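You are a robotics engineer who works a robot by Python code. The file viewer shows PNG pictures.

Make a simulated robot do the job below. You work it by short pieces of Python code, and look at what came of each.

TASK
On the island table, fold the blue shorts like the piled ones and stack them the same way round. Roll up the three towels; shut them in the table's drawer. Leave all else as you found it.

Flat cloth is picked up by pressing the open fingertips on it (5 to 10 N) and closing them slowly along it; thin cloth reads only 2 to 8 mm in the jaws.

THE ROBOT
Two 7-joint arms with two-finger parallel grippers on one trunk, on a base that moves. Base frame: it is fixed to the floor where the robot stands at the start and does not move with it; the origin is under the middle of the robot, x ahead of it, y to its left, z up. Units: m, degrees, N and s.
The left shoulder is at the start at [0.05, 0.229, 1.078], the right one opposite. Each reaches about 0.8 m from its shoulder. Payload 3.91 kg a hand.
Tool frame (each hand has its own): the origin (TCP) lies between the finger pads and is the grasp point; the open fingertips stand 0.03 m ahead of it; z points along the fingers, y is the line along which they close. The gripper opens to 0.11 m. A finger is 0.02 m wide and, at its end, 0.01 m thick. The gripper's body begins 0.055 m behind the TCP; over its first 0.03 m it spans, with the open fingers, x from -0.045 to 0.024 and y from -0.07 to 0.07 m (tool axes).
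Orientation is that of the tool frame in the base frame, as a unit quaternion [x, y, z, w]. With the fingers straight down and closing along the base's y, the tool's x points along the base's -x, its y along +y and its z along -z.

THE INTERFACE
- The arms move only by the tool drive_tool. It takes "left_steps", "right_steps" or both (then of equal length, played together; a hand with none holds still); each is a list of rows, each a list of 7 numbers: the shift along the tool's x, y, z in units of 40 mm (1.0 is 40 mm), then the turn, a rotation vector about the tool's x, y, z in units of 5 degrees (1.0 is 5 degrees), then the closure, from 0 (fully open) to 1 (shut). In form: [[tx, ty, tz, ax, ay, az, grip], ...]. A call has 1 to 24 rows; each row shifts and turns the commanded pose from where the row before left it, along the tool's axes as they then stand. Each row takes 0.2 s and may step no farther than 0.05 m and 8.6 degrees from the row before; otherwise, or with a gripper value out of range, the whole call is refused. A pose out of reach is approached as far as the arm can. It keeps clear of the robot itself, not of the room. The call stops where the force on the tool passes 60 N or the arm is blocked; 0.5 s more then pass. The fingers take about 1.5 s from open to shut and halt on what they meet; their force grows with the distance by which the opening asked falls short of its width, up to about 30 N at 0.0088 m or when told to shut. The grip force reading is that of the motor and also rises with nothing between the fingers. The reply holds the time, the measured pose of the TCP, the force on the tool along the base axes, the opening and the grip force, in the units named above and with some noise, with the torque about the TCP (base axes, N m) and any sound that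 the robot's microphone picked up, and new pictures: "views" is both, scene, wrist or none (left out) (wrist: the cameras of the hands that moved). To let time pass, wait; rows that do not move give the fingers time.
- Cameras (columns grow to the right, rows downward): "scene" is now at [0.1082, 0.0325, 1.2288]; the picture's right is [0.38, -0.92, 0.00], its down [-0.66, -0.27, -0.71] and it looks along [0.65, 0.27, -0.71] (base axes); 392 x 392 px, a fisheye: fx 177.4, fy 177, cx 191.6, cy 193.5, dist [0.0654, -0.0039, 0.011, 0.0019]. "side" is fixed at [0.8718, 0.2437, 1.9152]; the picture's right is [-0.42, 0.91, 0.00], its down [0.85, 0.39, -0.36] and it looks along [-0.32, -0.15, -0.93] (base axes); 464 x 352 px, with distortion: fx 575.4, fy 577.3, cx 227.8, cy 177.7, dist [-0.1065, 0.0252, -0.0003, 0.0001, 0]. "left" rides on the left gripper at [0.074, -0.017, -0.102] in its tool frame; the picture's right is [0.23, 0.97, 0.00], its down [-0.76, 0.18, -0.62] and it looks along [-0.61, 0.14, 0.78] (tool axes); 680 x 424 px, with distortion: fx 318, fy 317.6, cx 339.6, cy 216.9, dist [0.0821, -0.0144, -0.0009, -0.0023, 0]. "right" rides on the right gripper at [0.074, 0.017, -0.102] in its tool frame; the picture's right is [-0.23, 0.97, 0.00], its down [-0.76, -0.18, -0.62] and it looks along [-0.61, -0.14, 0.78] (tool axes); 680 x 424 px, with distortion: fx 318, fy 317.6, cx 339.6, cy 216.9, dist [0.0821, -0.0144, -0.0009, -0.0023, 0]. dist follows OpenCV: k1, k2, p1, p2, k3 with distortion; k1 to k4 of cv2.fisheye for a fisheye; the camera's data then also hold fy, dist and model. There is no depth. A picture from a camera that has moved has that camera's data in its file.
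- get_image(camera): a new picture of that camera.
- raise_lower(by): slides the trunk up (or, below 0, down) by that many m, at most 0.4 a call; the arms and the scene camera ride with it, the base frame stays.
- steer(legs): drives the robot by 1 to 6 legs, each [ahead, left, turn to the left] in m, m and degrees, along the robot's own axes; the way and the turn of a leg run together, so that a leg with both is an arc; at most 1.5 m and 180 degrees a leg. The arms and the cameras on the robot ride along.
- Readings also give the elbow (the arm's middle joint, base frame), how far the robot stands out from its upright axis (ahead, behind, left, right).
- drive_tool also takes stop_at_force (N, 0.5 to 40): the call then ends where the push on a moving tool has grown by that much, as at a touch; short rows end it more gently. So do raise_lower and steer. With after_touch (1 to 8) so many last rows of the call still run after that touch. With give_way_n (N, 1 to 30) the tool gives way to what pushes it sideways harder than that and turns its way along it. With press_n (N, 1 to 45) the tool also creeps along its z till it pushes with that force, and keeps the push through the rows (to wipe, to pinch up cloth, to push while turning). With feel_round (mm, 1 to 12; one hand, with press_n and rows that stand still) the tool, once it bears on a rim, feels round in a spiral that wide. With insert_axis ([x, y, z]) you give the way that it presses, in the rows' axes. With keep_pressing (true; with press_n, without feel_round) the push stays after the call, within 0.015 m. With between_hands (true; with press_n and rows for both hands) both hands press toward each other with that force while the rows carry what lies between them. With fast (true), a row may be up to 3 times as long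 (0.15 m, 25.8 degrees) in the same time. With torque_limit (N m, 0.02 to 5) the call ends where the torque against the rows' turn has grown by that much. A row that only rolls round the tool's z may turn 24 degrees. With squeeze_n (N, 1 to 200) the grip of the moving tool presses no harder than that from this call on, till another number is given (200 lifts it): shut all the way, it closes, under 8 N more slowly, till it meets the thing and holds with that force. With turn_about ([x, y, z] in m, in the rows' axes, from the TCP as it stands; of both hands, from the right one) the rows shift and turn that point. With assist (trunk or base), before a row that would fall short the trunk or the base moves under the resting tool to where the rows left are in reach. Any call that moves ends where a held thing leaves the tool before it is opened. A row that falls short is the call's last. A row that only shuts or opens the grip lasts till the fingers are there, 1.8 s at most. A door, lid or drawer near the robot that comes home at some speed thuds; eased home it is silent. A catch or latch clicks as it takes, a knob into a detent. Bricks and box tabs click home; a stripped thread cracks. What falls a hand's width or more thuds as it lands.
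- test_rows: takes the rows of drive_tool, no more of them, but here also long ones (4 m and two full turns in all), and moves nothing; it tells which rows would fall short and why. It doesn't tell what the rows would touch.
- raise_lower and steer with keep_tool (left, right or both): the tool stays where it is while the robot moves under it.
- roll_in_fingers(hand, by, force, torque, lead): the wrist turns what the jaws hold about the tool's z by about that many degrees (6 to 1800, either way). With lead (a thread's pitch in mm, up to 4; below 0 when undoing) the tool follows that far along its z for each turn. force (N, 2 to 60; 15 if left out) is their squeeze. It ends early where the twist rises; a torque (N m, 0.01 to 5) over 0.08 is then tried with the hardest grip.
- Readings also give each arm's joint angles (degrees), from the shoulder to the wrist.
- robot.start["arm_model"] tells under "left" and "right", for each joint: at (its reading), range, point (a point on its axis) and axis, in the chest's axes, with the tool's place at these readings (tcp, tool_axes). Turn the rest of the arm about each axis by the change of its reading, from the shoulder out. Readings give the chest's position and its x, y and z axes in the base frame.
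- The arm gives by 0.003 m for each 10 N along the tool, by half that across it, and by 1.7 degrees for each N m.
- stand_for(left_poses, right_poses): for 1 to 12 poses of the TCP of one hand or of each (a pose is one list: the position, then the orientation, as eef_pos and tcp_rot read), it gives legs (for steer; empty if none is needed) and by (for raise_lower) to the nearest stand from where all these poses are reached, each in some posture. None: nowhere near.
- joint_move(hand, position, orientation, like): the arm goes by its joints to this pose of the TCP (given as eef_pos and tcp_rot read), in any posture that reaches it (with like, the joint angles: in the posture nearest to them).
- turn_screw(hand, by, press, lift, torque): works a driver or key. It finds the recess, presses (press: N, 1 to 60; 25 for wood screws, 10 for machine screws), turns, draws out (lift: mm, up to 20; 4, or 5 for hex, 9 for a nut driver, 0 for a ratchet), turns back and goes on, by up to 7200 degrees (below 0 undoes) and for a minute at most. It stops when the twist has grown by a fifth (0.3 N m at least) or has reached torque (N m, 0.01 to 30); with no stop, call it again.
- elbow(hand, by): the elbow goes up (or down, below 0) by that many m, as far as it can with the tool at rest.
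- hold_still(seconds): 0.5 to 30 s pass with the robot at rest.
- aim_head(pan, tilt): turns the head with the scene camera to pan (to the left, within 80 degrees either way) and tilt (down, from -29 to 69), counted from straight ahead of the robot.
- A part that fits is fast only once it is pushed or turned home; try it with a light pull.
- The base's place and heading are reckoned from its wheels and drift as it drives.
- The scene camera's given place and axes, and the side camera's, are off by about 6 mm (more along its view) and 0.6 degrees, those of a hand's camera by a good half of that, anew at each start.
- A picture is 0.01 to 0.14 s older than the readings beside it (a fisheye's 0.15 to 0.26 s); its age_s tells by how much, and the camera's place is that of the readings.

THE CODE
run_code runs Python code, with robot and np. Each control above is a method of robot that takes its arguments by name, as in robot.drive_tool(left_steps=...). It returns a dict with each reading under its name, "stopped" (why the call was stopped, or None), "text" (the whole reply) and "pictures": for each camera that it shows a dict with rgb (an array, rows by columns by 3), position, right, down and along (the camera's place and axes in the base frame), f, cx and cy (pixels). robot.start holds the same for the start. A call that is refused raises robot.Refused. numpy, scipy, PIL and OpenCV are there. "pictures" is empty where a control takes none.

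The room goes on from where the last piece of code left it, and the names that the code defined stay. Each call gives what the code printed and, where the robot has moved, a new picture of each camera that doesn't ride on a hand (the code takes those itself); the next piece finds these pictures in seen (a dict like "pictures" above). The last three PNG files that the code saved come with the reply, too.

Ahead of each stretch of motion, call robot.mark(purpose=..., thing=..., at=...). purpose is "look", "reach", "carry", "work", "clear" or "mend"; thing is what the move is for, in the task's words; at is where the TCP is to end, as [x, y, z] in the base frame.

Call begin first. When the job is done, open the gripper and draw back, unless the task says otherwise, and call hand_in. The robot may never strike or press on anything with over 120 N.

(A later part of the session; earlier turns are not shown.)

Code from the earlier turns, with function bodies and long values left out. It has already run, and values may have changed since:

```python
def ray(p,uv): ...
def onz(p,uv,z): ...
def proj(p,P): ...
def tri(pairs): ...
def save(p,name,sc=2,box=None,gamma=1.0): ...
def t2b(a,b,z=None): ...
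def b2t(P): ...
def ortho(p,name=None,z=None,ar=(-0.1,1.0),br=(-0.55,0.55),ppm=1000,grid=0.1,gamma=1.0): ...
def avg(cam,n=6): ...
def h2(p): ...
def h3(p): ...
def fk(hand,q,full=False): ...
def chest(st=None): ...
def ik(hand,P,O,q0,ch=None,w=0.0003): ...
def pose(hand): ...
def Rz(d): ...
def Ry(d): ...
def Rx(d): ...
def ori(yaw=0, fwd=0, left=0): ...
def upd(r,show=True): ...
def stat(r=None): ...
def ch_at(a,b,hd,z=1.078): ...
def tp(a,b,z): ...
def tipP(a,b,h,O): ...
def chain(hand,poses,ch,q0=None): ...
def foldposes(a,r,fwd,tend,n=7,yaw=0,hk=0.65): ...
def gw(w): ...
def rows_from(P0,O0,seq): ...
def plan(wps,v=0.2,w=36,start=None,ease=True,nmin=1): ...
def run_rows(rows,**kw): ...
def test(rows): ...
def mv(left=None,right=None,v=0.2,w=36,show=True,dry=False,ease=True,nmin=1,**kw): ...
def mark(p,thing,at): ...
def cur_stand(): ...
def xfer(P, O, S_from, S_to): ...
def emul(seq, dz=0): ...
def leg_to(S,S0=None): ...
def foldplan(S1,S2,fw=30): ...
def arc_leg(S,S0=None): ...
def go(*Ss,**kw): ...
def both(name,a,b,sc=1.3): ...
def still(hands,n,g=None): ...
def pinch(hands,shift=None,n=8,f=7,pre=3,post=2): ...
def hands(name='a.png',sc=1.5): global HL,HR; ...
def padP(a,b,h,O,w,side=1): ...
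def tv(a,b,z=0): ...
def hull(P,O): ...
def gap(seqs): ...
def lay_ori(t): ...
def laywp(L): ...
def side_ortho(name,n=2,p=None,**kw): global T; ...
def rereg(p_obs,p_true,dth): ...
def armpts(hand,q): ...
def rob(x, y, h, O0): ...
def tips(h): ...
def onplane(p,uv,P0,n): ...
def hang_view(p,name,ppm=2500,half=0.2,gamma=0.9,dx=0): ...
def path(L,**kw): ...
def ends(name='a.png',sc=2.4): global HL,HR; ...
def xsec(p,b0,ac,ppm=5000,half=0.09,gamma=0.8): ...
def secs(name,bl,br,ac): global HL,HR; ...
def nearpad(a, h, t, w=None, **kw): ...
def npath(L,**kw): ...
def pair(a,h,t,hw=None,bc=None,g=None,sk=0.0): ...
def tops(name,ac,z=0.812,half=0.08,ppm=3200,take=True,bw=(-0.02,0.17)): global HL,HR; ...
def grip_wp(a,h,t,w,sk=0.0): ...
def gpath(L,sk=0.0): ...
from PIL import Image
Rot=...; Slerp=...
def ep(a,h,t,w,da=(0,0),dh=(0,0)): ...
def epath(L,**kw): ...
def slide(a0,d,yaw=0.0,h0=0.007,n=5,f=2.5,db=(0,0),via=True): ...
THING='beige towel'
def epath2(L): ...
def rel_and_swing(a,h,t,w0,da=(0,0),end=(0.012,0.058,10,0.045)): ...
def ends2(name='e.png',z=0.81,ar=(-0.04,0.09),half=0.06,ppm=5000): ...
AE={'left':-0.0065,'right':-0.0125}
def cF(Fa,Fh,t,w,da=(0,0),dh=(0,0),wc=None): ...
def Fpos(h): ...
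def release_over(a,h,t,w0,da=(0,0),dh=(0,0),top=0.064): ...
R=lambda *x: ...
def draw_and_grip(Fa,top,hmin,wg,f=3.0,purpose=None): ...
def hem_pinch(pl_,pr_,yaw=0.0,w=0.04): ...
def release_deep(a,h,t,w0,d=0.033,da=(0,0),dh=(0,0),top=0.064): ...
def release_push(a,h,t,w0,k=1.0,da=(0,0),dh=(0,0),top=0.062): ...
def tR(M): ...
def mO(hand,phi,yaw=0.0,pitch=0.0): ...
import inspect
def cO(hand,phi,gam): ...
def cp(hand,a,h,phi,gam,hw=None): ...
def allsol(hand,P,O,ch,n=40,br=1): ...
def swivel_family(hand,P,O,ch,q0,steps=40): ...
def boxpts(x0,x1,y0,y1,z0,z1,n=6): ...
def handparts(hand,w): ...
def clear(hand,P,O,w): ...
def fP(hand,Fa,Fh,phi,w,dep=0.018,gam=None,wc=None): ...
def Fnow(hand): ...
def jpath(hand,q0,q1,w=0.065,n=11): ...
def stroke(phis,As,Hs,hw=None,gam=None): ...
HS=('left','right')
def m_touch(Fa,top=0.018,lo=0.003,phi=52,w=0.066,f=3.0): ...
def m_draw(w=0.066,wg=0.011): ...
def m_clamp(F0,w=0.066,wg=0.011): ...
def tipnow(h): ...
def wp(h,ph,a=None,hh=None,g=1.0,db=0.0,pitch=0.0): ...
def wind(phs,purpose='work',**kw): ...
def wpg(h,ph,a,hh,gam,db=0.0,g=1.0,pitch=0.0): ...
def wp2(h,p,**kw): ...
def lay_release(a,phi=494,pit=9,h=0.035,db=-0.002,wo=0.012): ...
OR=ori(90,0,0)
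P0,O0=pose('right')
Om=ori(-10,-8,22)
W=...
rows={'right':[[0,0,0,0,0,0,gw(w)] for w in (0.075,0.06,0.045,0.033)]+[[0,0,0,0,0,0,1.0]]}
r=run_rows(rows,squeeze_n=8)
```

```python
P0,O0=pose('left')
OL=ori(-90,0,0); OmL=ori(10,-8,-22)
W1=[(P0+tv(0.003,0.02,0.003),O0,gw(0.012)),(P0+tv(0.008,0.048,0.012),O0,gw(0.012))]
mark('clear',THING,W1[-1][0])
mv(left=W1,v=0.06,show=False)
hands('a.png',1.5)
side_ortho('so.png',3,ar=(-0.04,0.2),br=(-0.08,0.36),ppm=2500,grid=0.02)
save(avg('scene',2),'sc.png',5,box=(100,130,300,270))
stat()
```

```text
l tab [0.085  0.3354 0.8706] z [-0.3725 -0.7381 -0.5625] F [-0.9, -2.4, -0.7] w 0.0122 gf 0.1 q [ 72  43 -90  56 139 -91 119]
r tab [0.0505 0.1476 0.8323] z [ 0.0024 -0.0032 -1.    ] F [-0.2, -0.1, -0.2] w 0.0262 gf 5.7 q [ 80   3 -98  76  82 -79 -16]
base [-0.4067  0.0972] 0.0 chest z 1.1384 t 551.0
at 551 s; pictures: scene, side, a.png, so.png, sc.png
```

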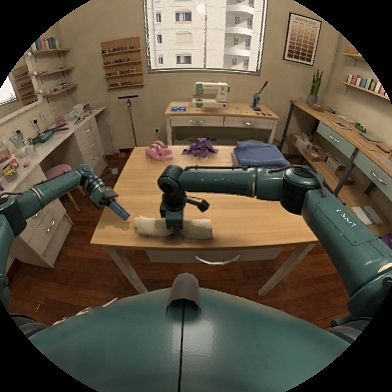

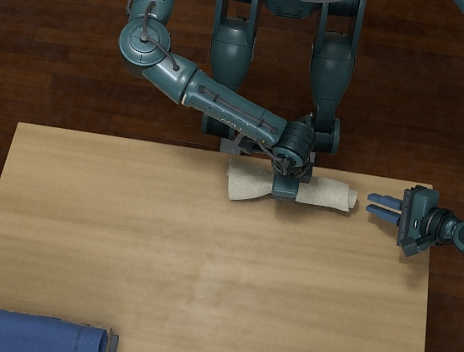

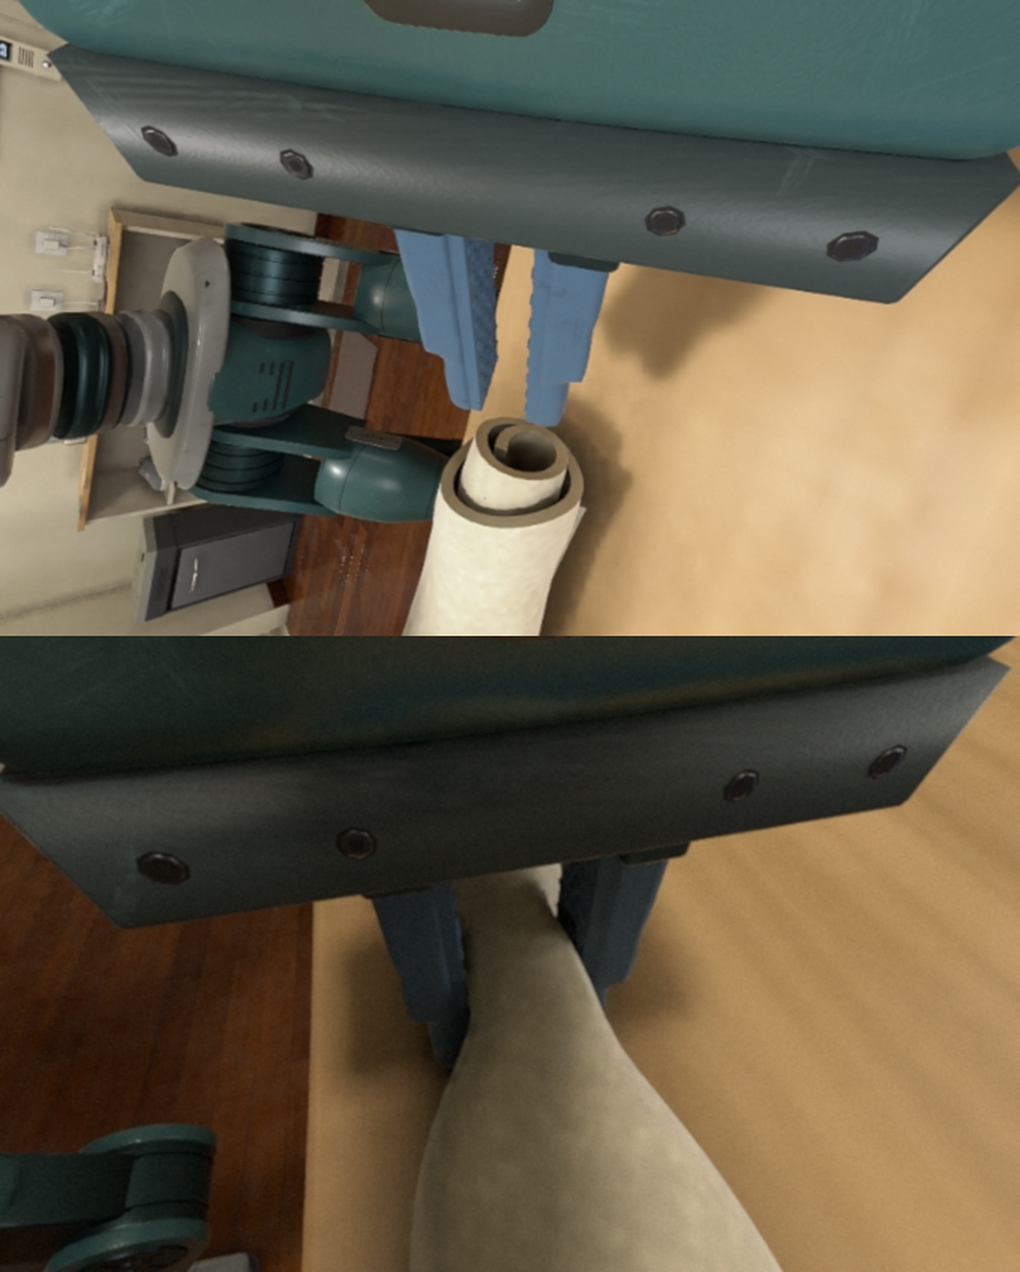

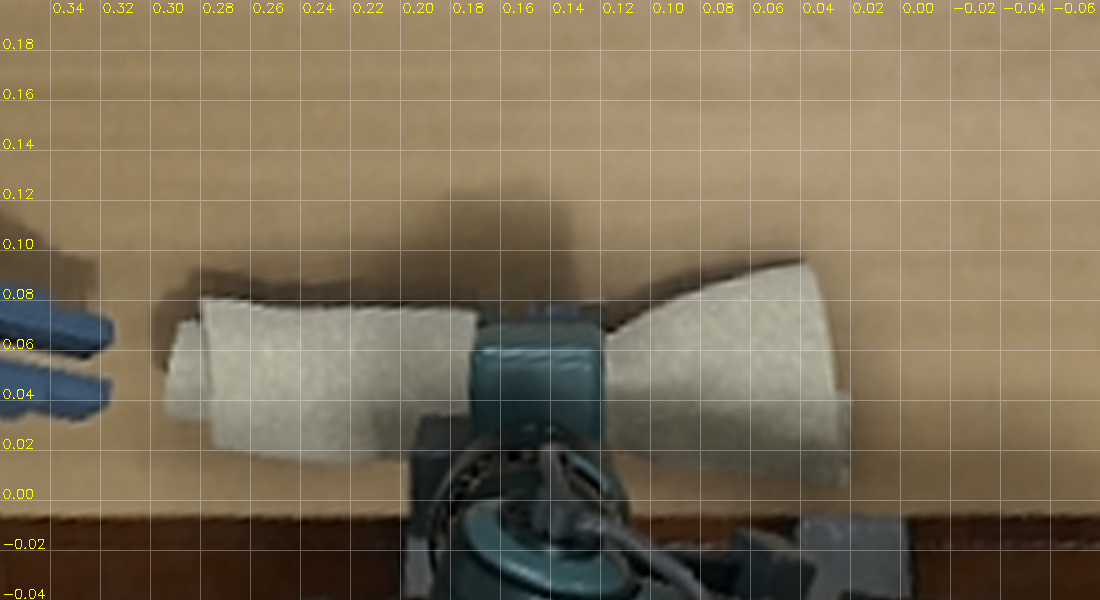

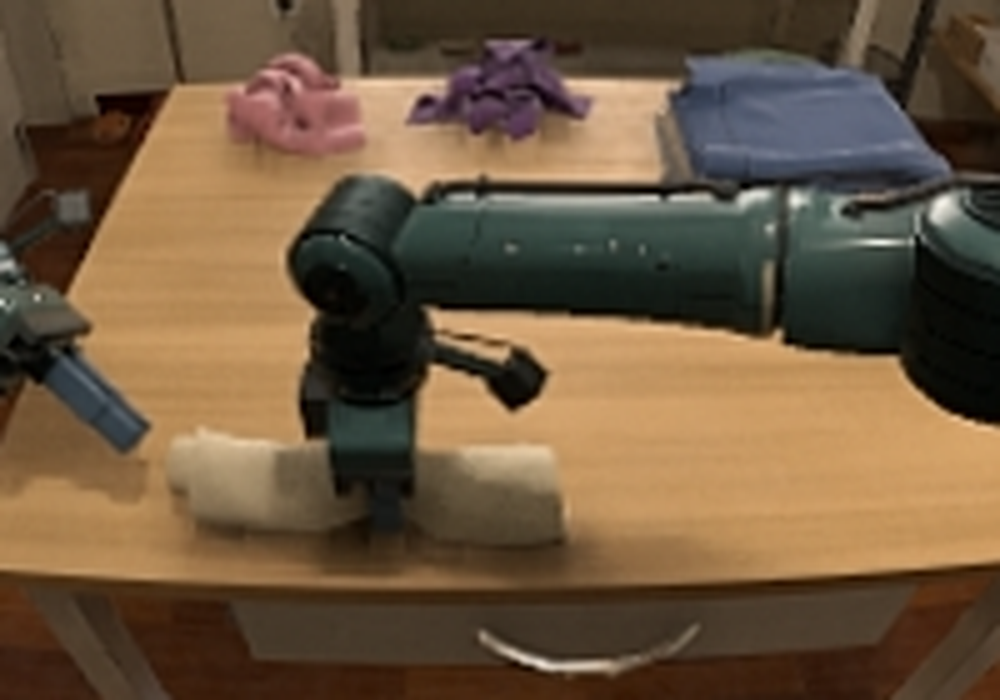

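```python
P0,O0=pose('left')
WL=[(tipP(0.075,0.33,0.09,Slerp([0,1],Rot.from_matrix([O0,OmL]))(0.25).as_matrix()),Slerp([0,1],Rot.from_matrix([O0,OmL]))(0.25).as_matrix(),gw(0.02)),(tipP(0.06,0.32,0.14,OmL),OmL,gw(0.04))]
WR=[(tipP(0.058,0.135,0.055,OR),OR,1.0),(tipP(0.125,-0.27,0.075,OR),OR,1.0)]
r=mv(left=WL,right=WR,dry=True,w=42)
if 'every row' in r['text']:
    mark('carry',THING,tipP(0.07,-0.285,0.003,OR))
    mv(left=WL,right=WR,w=42,v=0.18,squeeze_n=8)
    hands('a.png',1.5)
    side_ortho('so.png',3,ar=(-0.04,0.25),br=(-0.48,-0.04),ppm=2500,grid=0.02)
    save(avg('scene',2),'sc.png',6,box=(200,160,360,270))
```

```text
19 rows: every row is in reach
l tab [0.0633 0.3301 0.9679] z [-0.1359 -0.3704 -0.9189] F [-0.6, -1.0, -0.3] w 0.0394 gf 0.0 q [ 86  54 -83  92 110 -86  46]
r tab [ 0.124  -0.2698  0.9045] z [-0.0037 -0.0051 -1.    ] F [-0.1, -0.2, -0.8] w 0.0253 gf 6.0 q [ 88  54 -96  77  90 -83 -66]
base [-0.4067  0.0972] 0.0 chest z 1.1387 t 555.4
  > left joints allow a turn about the tool's z of: [220.0, -130.0]
  > right joints allow a turn about the tool's z of: [240.0, -100.0]
  err left 1.4 mm 0.2 deg
  err right 1.1 mm 0.4 deg
at 556 s; pictures: scene, side, a.png, so.png, sc.png
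```

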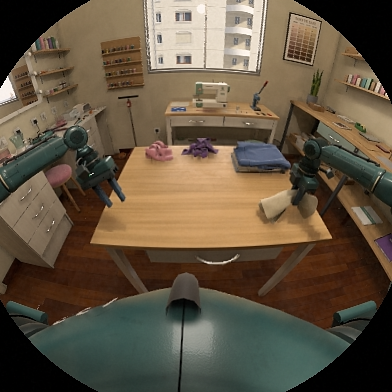

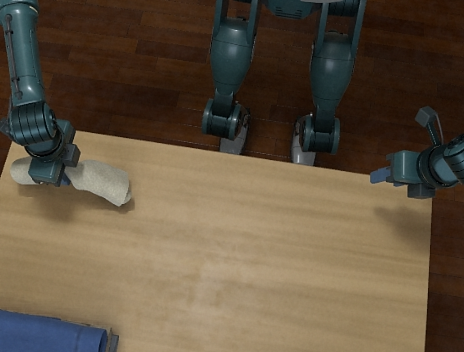

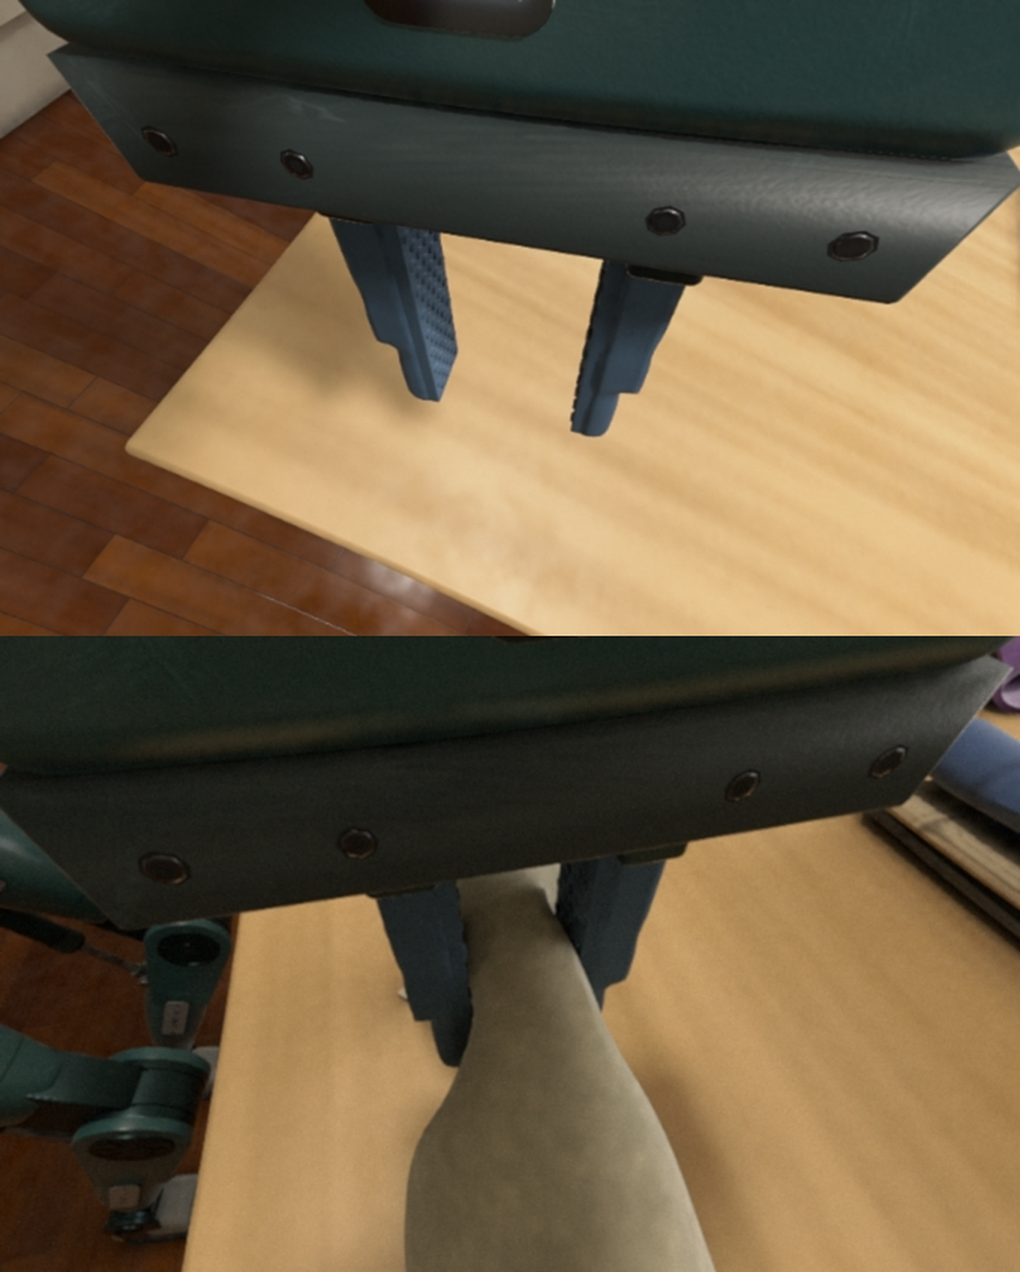

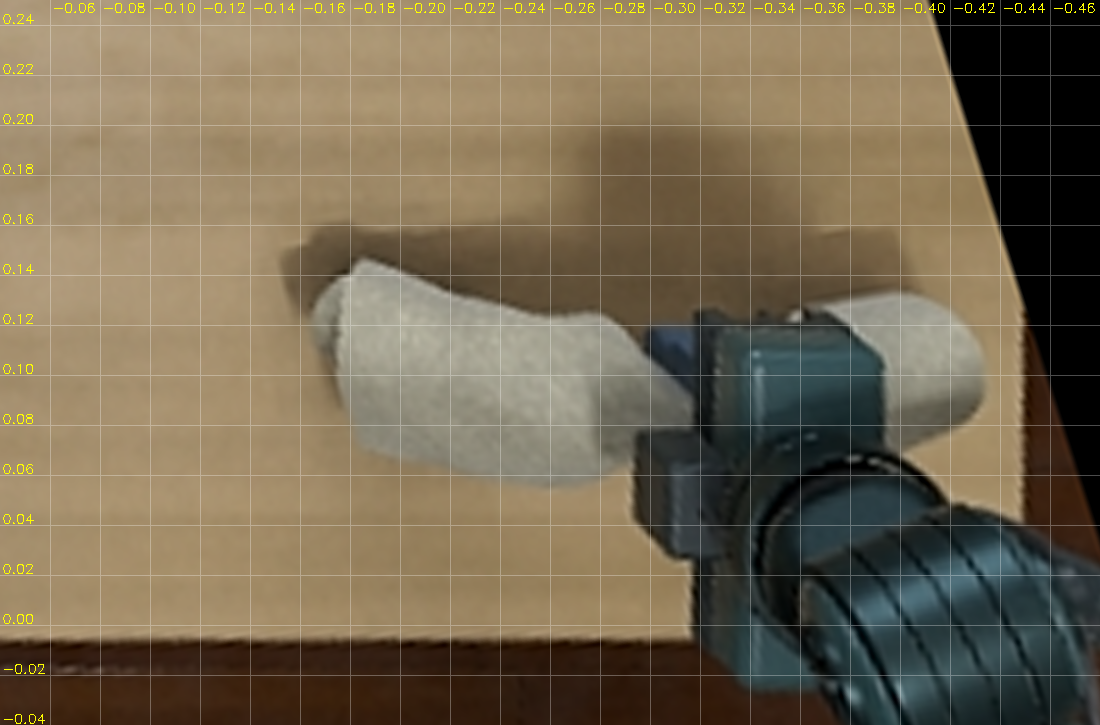

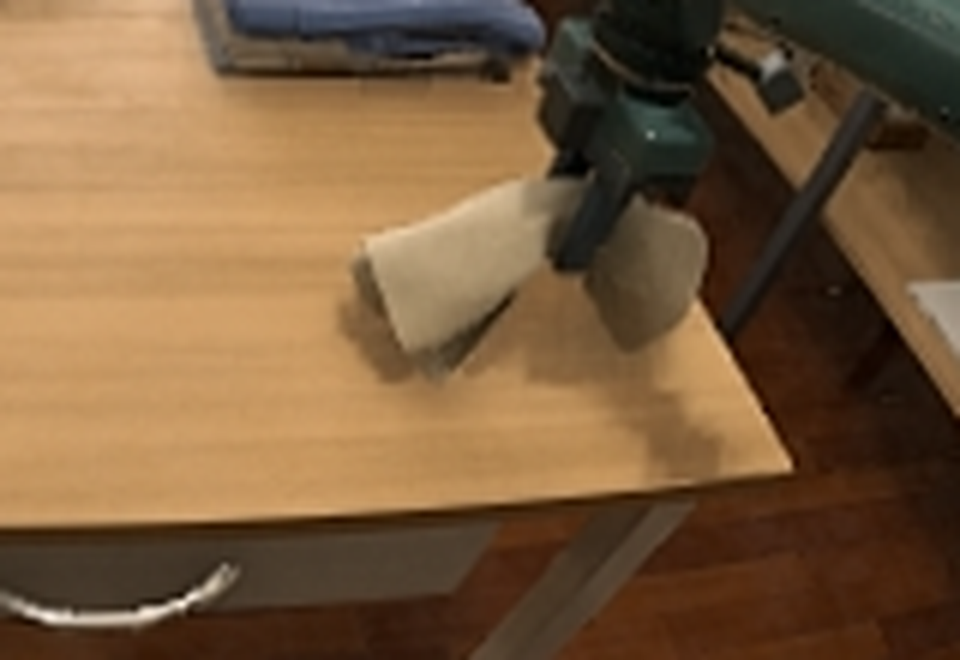

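```python
WR=[(tipP(0.10,-0.275,0.056,OR),OR,1.0),(tipP(0.075,-0.28,0.024,OR),OR,1.0),(tipP(0.066,-0.28,0.003,OR),OR,1.0)]
mv(right=WR,v=0.07,show=False)
mark('clear',THING,tipP(0.066,-0.25,0.07,OR))
r=run_rows({'right':[[0,0,0,0,0,0,gw(w)] for w in (0.04,0.058,0.078)]},squeeze_n=200)
mv(right=[(tipP(0.066,-0.28,0.04,OR),OR,gw(0.085)),(tipP(0.07,-0.24,0.09,OR),OR,gw(0.075)),(tipP(0.08,-0.10,0.13,OR),OR,gw(0.05))],v=0.2)
side_ortho('so.png',3,ar=(-0.04,0.25),br=(-0.48,-0.04),ppm=2500,grid=0.02)
save(avg('scene',2),'sc.png',6,box=(200,160,360,270))
hands('a.png',1.5)
```

```text
l tab [0.0631 0.3301 0.9679] z [-0.1355 -0.3704 -0.9189] F [-0.8, -1.1, -0.5] w 0.0394 gf 0.0 q [ 86  54 -83  92 110 -86  46]
r tab [ 0.0804 -0.0992  0.9596] z [-0.004   0.0021 -1.    ] F [0.4, -0.5, -0.3] w 0.0502 gf 0.1 q [ 94  43 -93  96  93 -90 -37]
base [-0.4067  0.0972] 0.0 chest z 1.137 t 561.5
  > right joints allow a turn about the tool's z of: [210.0, -130.0]
  err right 1.0 mm 0.3 deg
at 561 s; pictures: scene, side, so.png, sc.png, a.png
```

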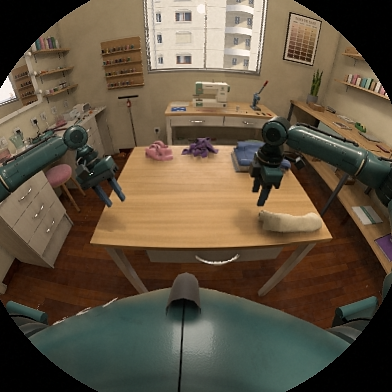

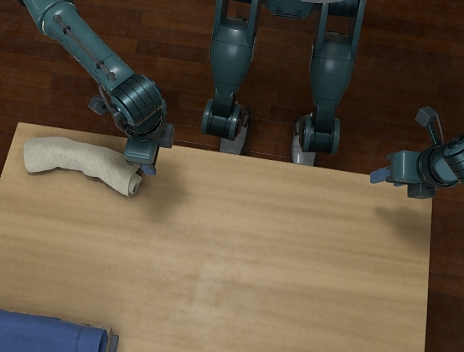

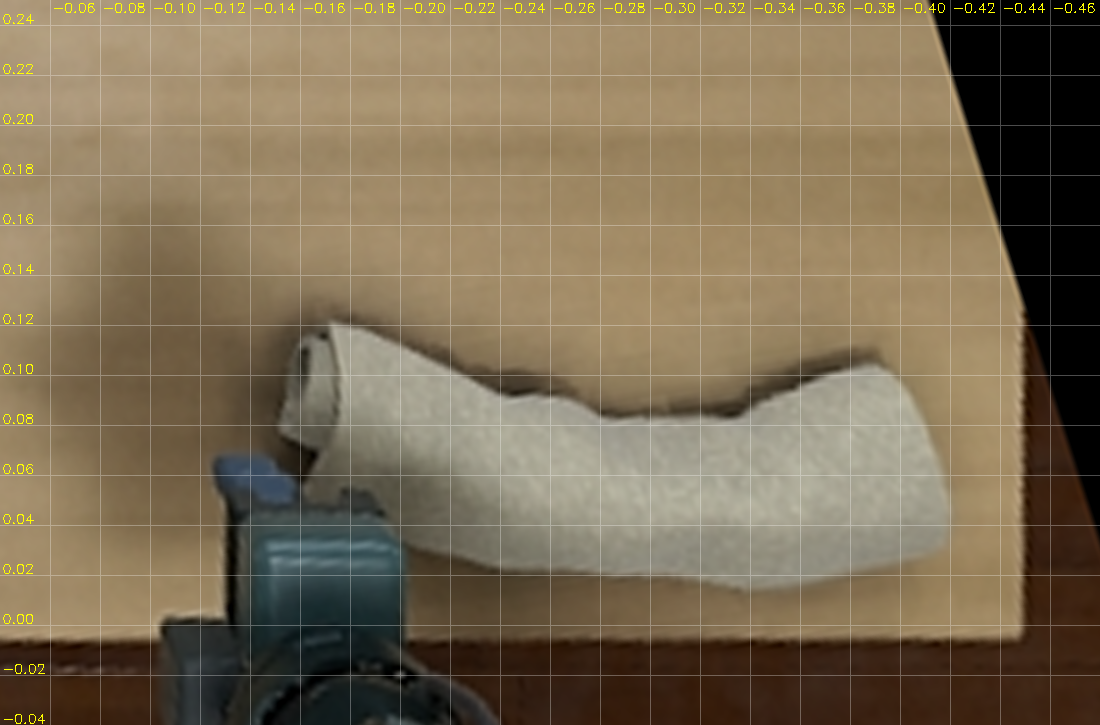

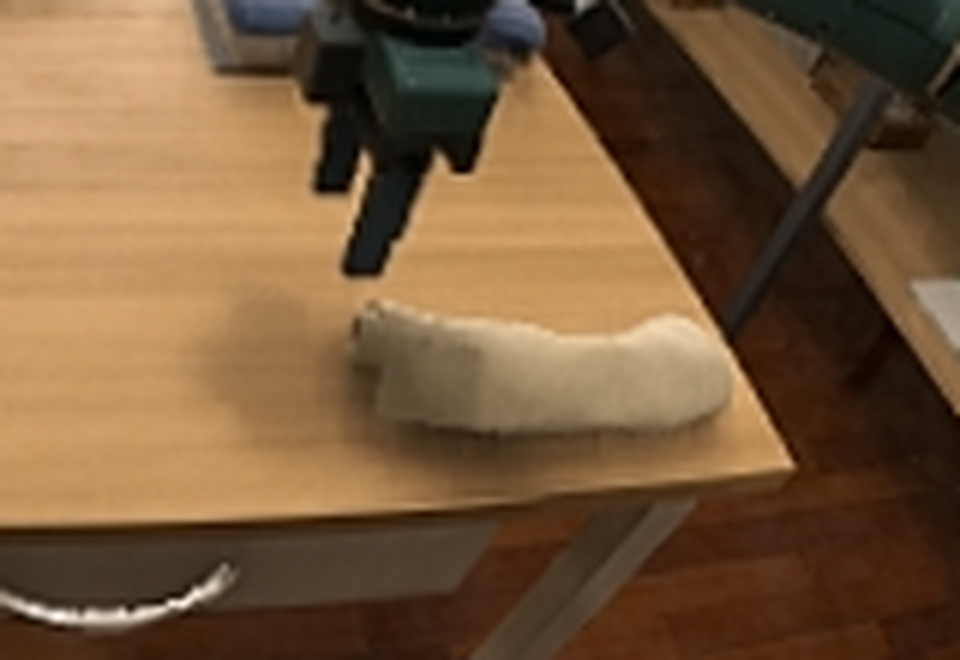

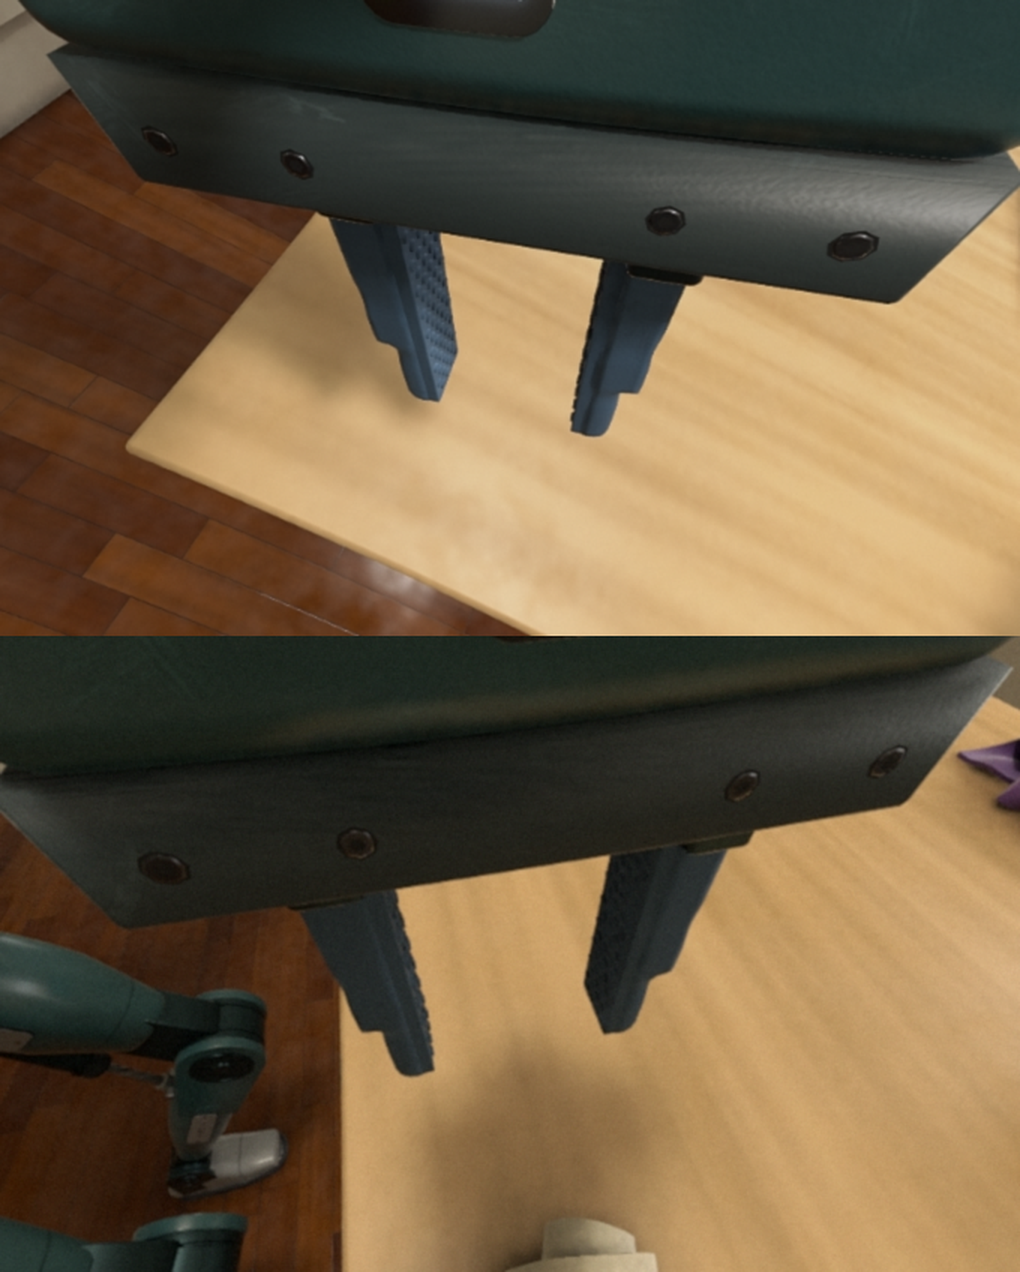

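```python
THING='purple towel'
mark('reach',THING,tp(0.5,0.12,0.9))
go((-0.205,0.05,0))
OLt=ori(-150,40,0); ORt=ori(150,40,0)
W=dict(left=[(tipP(0.47,0.19,0.13,OLt),OLt,gw(0.05))],right=[(tipP(0.47,-0.06,0.14,ORt),ORt,gw(0.05))])
print([np.degrees(Rot.from_matrix(pose(h)[1].T@W[h][0][1]).magnitude()) for h in HS])
r=mv(**W,dry=True,w=42)
save(avg('scene',3),'sc.png',6,box=(110,120,290,230))
```

```text
legs [[ 0.202 -0.047  0.   ]]
l tab [0.2724 0.2816 0.9679] z [-0.1363 -0.3703 -0.9189] F [-0.4, -1.1, -0.5] w 0.0394 gf 0.1 q [ 86  54 -83  92 110 -86  46]
r tab [ 0.2884 -0.1485  0.9597] z [-0.004   0.0021 -1.    ] F [0.1, -0.2, -0.5] w 0.0502 gf 0.0 q [ 94  43 -93  96  93 -90 -37]
base [-0.2025  0.0489] -0.2 chest z 1.1374 t 563.4
[np.float64(167.9895390596609), np.float64(71.37637424995107)]
21 rows: every row is in reach
at 563 s; pictures: scene, side, sc.png
```

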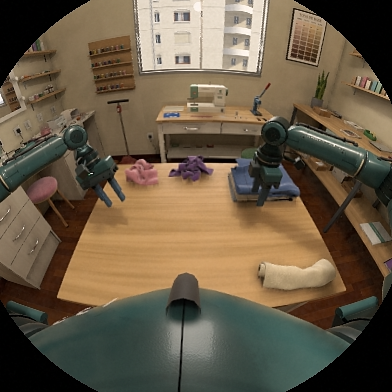

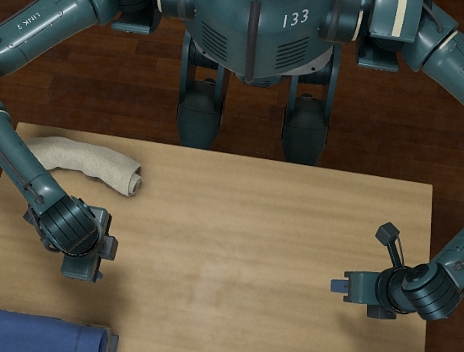

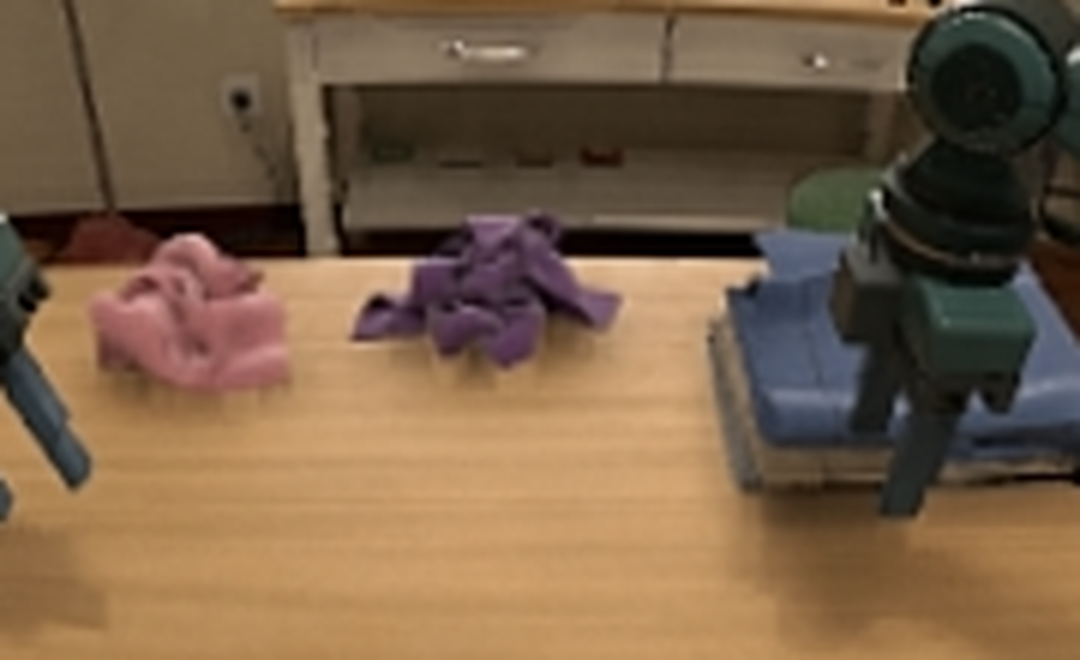

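```python
OLt=ori(-178,48,0); OLm=ori(-90,20,-8)
W=dict(left=[(tipP(0.37,0.22,0.135,OLm),OLm,gw(0.045)),(tipP(0.475,0.13,0.115,OLt),OLt,gw(0.045))])
r=mv(**W,dry=True,w=42)
if 'every row' in r['text']:
    mark('reach',THING,tp(0.55,0.13,0.83))
    mv(**W,w=42)
    PA=avg('left',4); save(PA,'a.png',2)
    ortho(PA,'e.png',z=0.81,ar=(0.42,0.72),br=(-0.12,0.42),ppm=2600,grid=0.02,gamma=0.8)
```

```text
25 rows: every row is in reach
l tab [0.4533 0.1299 0.9349] z [ 0.7421  0.0042 -0.6702] F [0.6, -0.7, 1.0] w 0.0454 gf 0.0 q [  92   20 -108   81   45  -57  -96]
r tab [ 0.2888 -0.1485  0.9599] z [-0.004   0.0021 -1.    ] F [0.1, -0.3, -0.2] w 0.0502 gf 0.1 q [ 94  43 -93  96  93 -90 -37]
base [-0.202   0.0489] -0.2 chest z 1.1378 t 569.3
  > left joints allow a turn about the tool's z of: [100.0, -340.0]
  err left 0.7 mm 0.3 deg
at 569 s; pictures: scene, side, a.png, e.png
```

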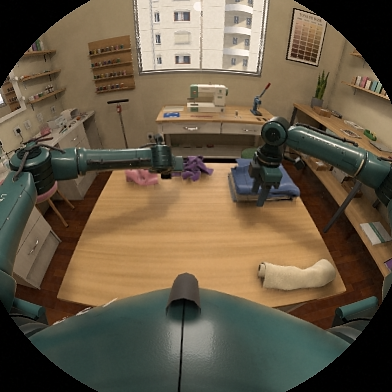

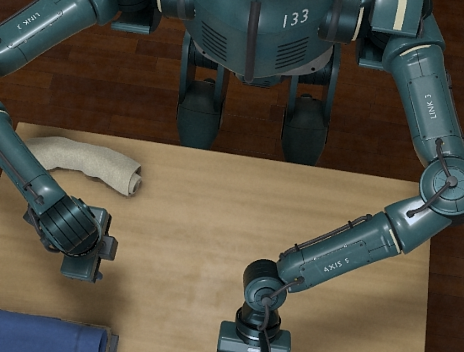

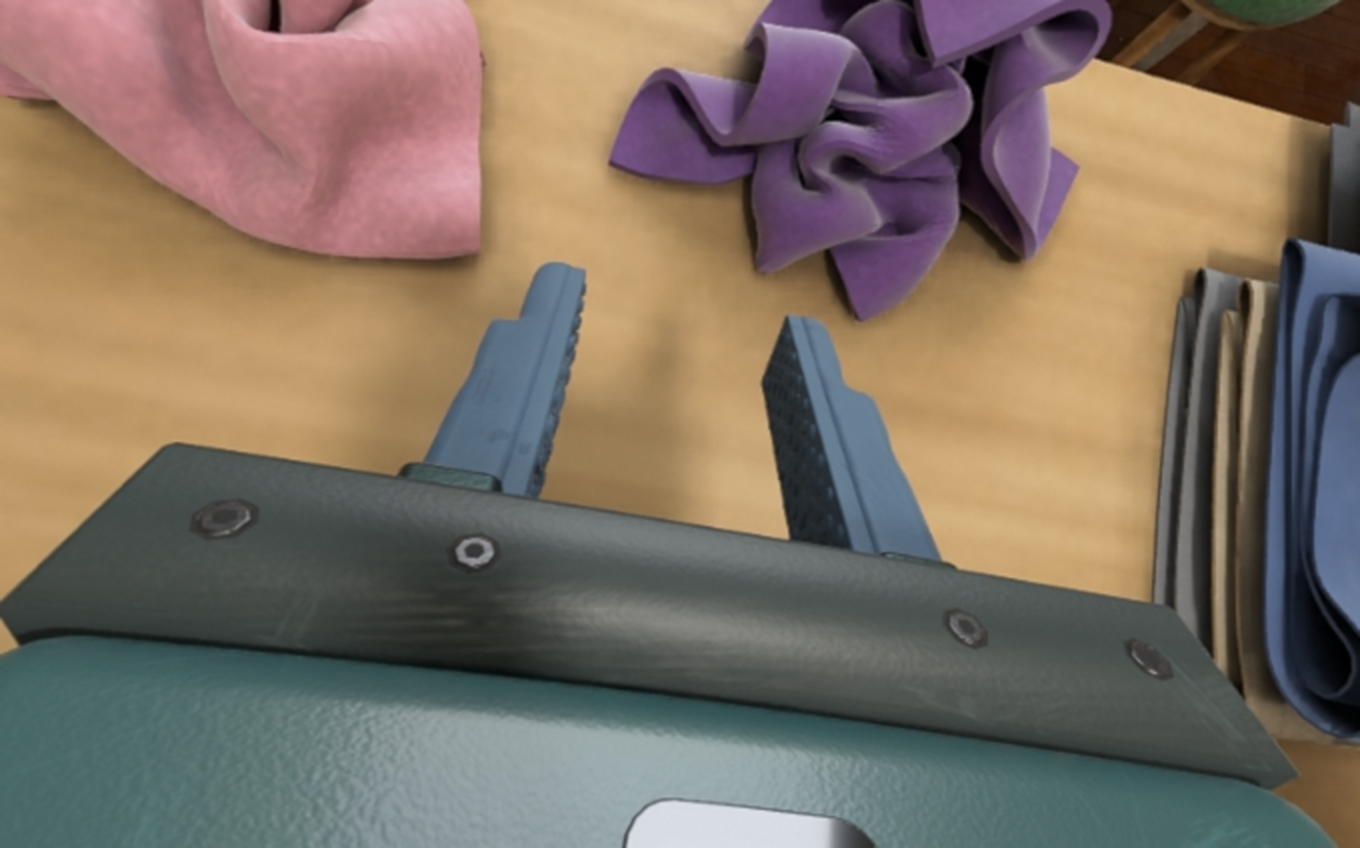

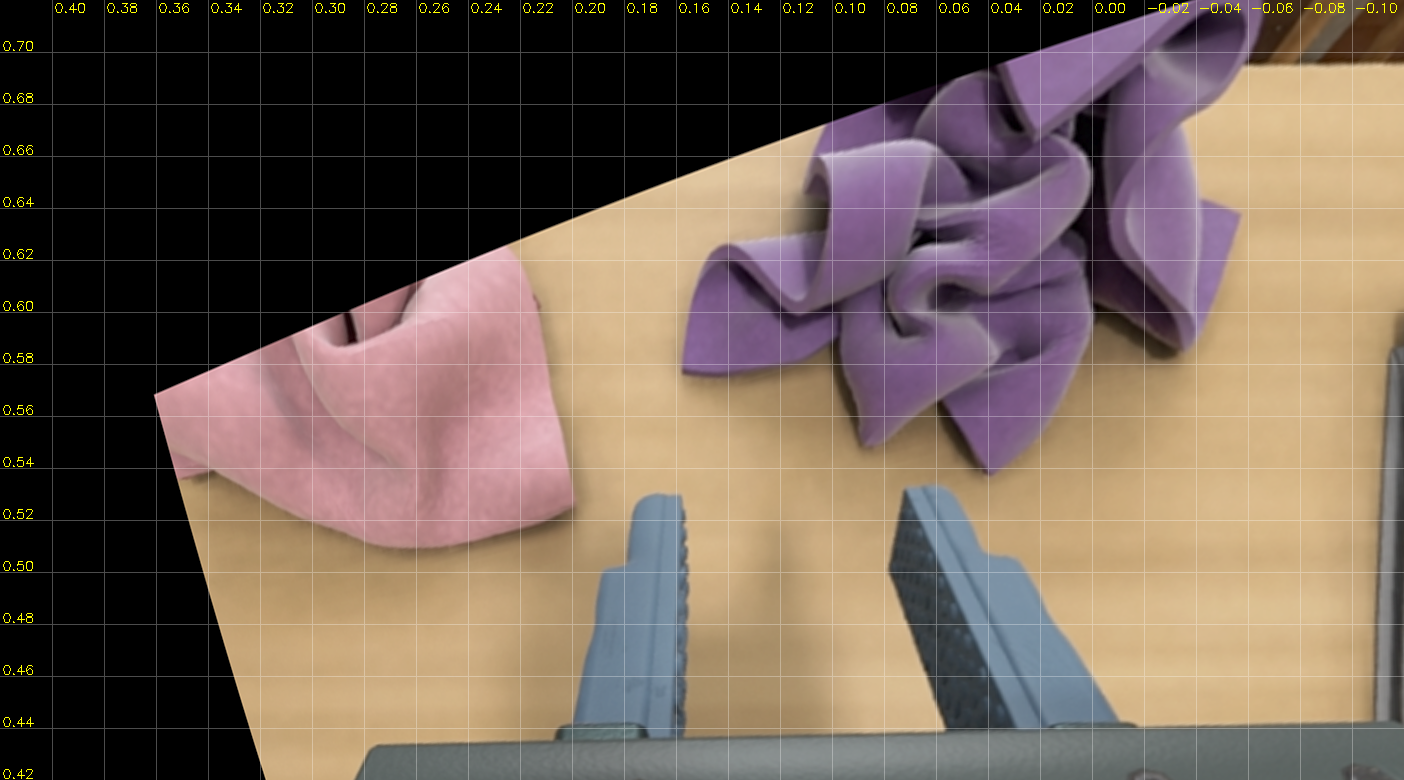

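```python
print(b2t(onz(PA,612/2,162/2,0.803)),b2t(onz(PA,862/2,318/2,0.803)))
for t in (48,52,56):
    O=ori(-180,t,0)
    W=dict(left=[(tipP(0.585,0.133,0.04,O),O,gw(0.036)),(tipP(0.598,0.133,0.006,O),O,gw(0.036))])
    r=mv(**W,dry=True)
    print(clear('left',W['left'][-1][0],O,0.036))
```

```text
Traceback (most recent call last):
  File "code166", line 2, in <module>
    print(b2t(onz(PA,612/2,162/2,0.803)),b2t(onz(PA,862/2,318/2,0.803)))
              ~~~^^^^^^^^^^^^^^^^^^^^^^
TypeError: onz() takes 3 positional arguments but 4 were given
at 569 s; pictures: none, as the robot has not moved
```

```python
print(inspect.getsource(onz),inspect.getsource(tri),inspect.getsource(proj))
print(b2t(onz(PA,(612/2,162/2),0.803)),b2t(onz(PA,(862/2,318/2),0.803)))
for t in (48,52,56):
    O=ori(-180,t,0)
    W=dict(left=[(tipP(0.585,0.133,0.04,O),O,gw(0.036)),(tipP(0.598,0.133,0.006,O),O,gw(0.036))])
    r=mv(**W,dry=True)
    print(clear('left',W['left'][-1][0],O,0.036))
```

```text
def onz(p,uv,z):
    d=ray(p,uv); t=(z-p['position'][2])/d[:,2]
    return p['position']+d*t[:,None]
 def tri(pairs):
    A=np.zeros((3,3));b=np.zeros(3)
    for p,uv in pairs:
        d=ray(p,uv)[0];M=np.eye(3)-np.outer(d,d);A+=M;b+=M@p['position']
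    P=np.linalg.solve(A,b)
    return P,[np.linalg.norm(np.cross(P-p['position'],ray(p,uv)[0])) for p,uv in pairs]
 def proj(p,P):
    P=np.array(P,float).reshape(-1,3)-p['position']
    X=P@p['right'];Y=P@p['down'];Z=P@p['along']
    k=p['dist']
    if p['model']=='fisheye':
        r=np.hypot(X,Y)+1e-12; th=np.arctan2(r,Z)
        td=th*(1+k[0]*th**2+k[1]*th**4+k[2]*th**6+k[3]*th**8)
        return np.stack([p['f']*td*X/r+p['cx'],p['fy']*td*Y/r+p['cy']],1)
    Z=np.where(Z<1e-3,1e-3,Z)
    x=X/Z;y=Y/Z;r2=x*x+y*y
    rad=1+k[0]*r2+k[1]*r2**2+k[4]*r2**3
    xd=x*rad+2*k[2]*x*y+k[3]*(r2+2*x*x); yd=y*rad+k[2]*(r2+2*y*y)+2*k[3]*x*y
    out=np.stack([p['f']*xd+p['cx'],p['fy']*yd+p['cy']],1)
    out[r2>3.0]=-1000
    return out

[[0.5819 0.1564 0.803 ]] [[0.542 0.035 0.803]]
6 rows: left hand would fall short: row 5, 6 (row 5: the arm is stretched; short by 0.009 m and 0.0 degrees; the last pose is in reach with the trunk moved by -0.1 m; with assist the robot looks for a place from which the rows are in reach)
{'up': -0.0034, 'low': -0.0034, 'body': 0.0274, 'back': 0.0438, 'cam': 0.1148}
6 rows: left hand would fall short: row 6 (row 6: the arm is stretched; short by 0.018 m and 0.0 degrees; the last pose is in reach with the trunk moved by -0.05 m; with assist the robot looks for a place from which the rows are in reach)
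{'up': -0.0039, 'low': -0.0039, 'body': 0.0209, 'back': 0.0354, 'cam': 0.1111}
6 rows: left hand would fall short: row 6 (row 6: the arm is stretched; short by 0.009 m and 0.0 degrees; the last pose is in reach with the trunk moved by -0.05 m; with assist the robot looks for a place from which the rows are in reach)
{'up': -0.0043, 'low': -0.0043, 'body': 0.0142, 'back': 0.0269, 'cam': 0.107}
at 569 s; pictures: scene, side
```

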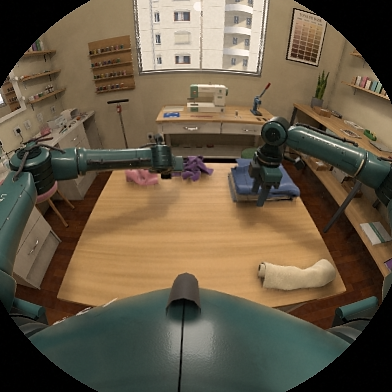

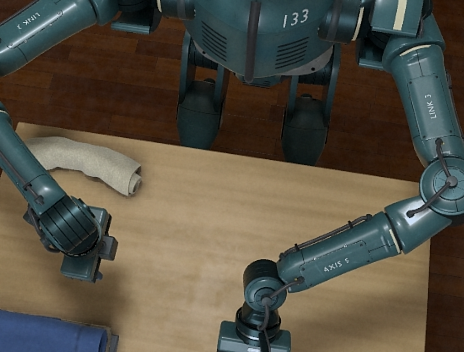

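```python
mark('reach',THING,tp(0.575,0.133,0.83))
r=robot.raise_lower(by=-0.07);upd(r,False)
OL1=Rz(-6)@ori(-180,52,0); OR1=Rz(8)@ori(180,48,0); ORm=ori(135,25,0)
W=dict(left=[(tipP(0.53,0.133,0.043,OL1),OL1,gw(0.036)),(tipP(0.578,0.136,0.036,OL1),OL1,gw(0.034))],
       right=[(tipP(0.35,-0.075,0.10,ORm),ORm,gw(0.04)),(tipP(0.46,-0.015,0.09,OR1),OR1,gw(0.028))])
r=mv(**W,dry=True,w=42)
if 'every row' in r['text']:
    mv(**W,w=42)
    HL=avg('left',3);HR=avg('right',3)
    Image.fromarray(np.vstack([HL['rgb'],HR['rgb']])).resize((1020,1272),Image.LANCZOS).save('a.png')
    ortho(HL,'e.png',z=0.803,ar=(0.52,0.68),br=(0.0,0.22),ppm=5000,grid=0.01,gamma=0.8)
```

```text
14 rows: every row is in reach
l tab [0.5545 0.1385 0.8536] z [ 0.7831 -0.0858 -0.6159] F [0.8, -1.1, 0.6] w 0.0333 gf 0.1 q [  87   10 -108   47   57  -35 -122]
r tab [ 0.4374 -0.018   0.9089] z [ 0.7334  0.1043 -0.6718] F [-2.5, 2.0, -0.3] w 0.0288 gf 0.0 q [  97   24 -105   88   50  -56 -106]
base [-0.202   0.0489] -0.2 chest z 1.067 t 574.4
  > left joints allow a turn about the tool's z of: [60.0, -350.0]
  > right joints allow a turn about the tool's z of: [350.0, -90.0]
  err left 0.9 mm 0.2 deg
  err right 1.3 mm 0.2 deg
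at 574 s; pictures: scene, side, a.png, e.png
```

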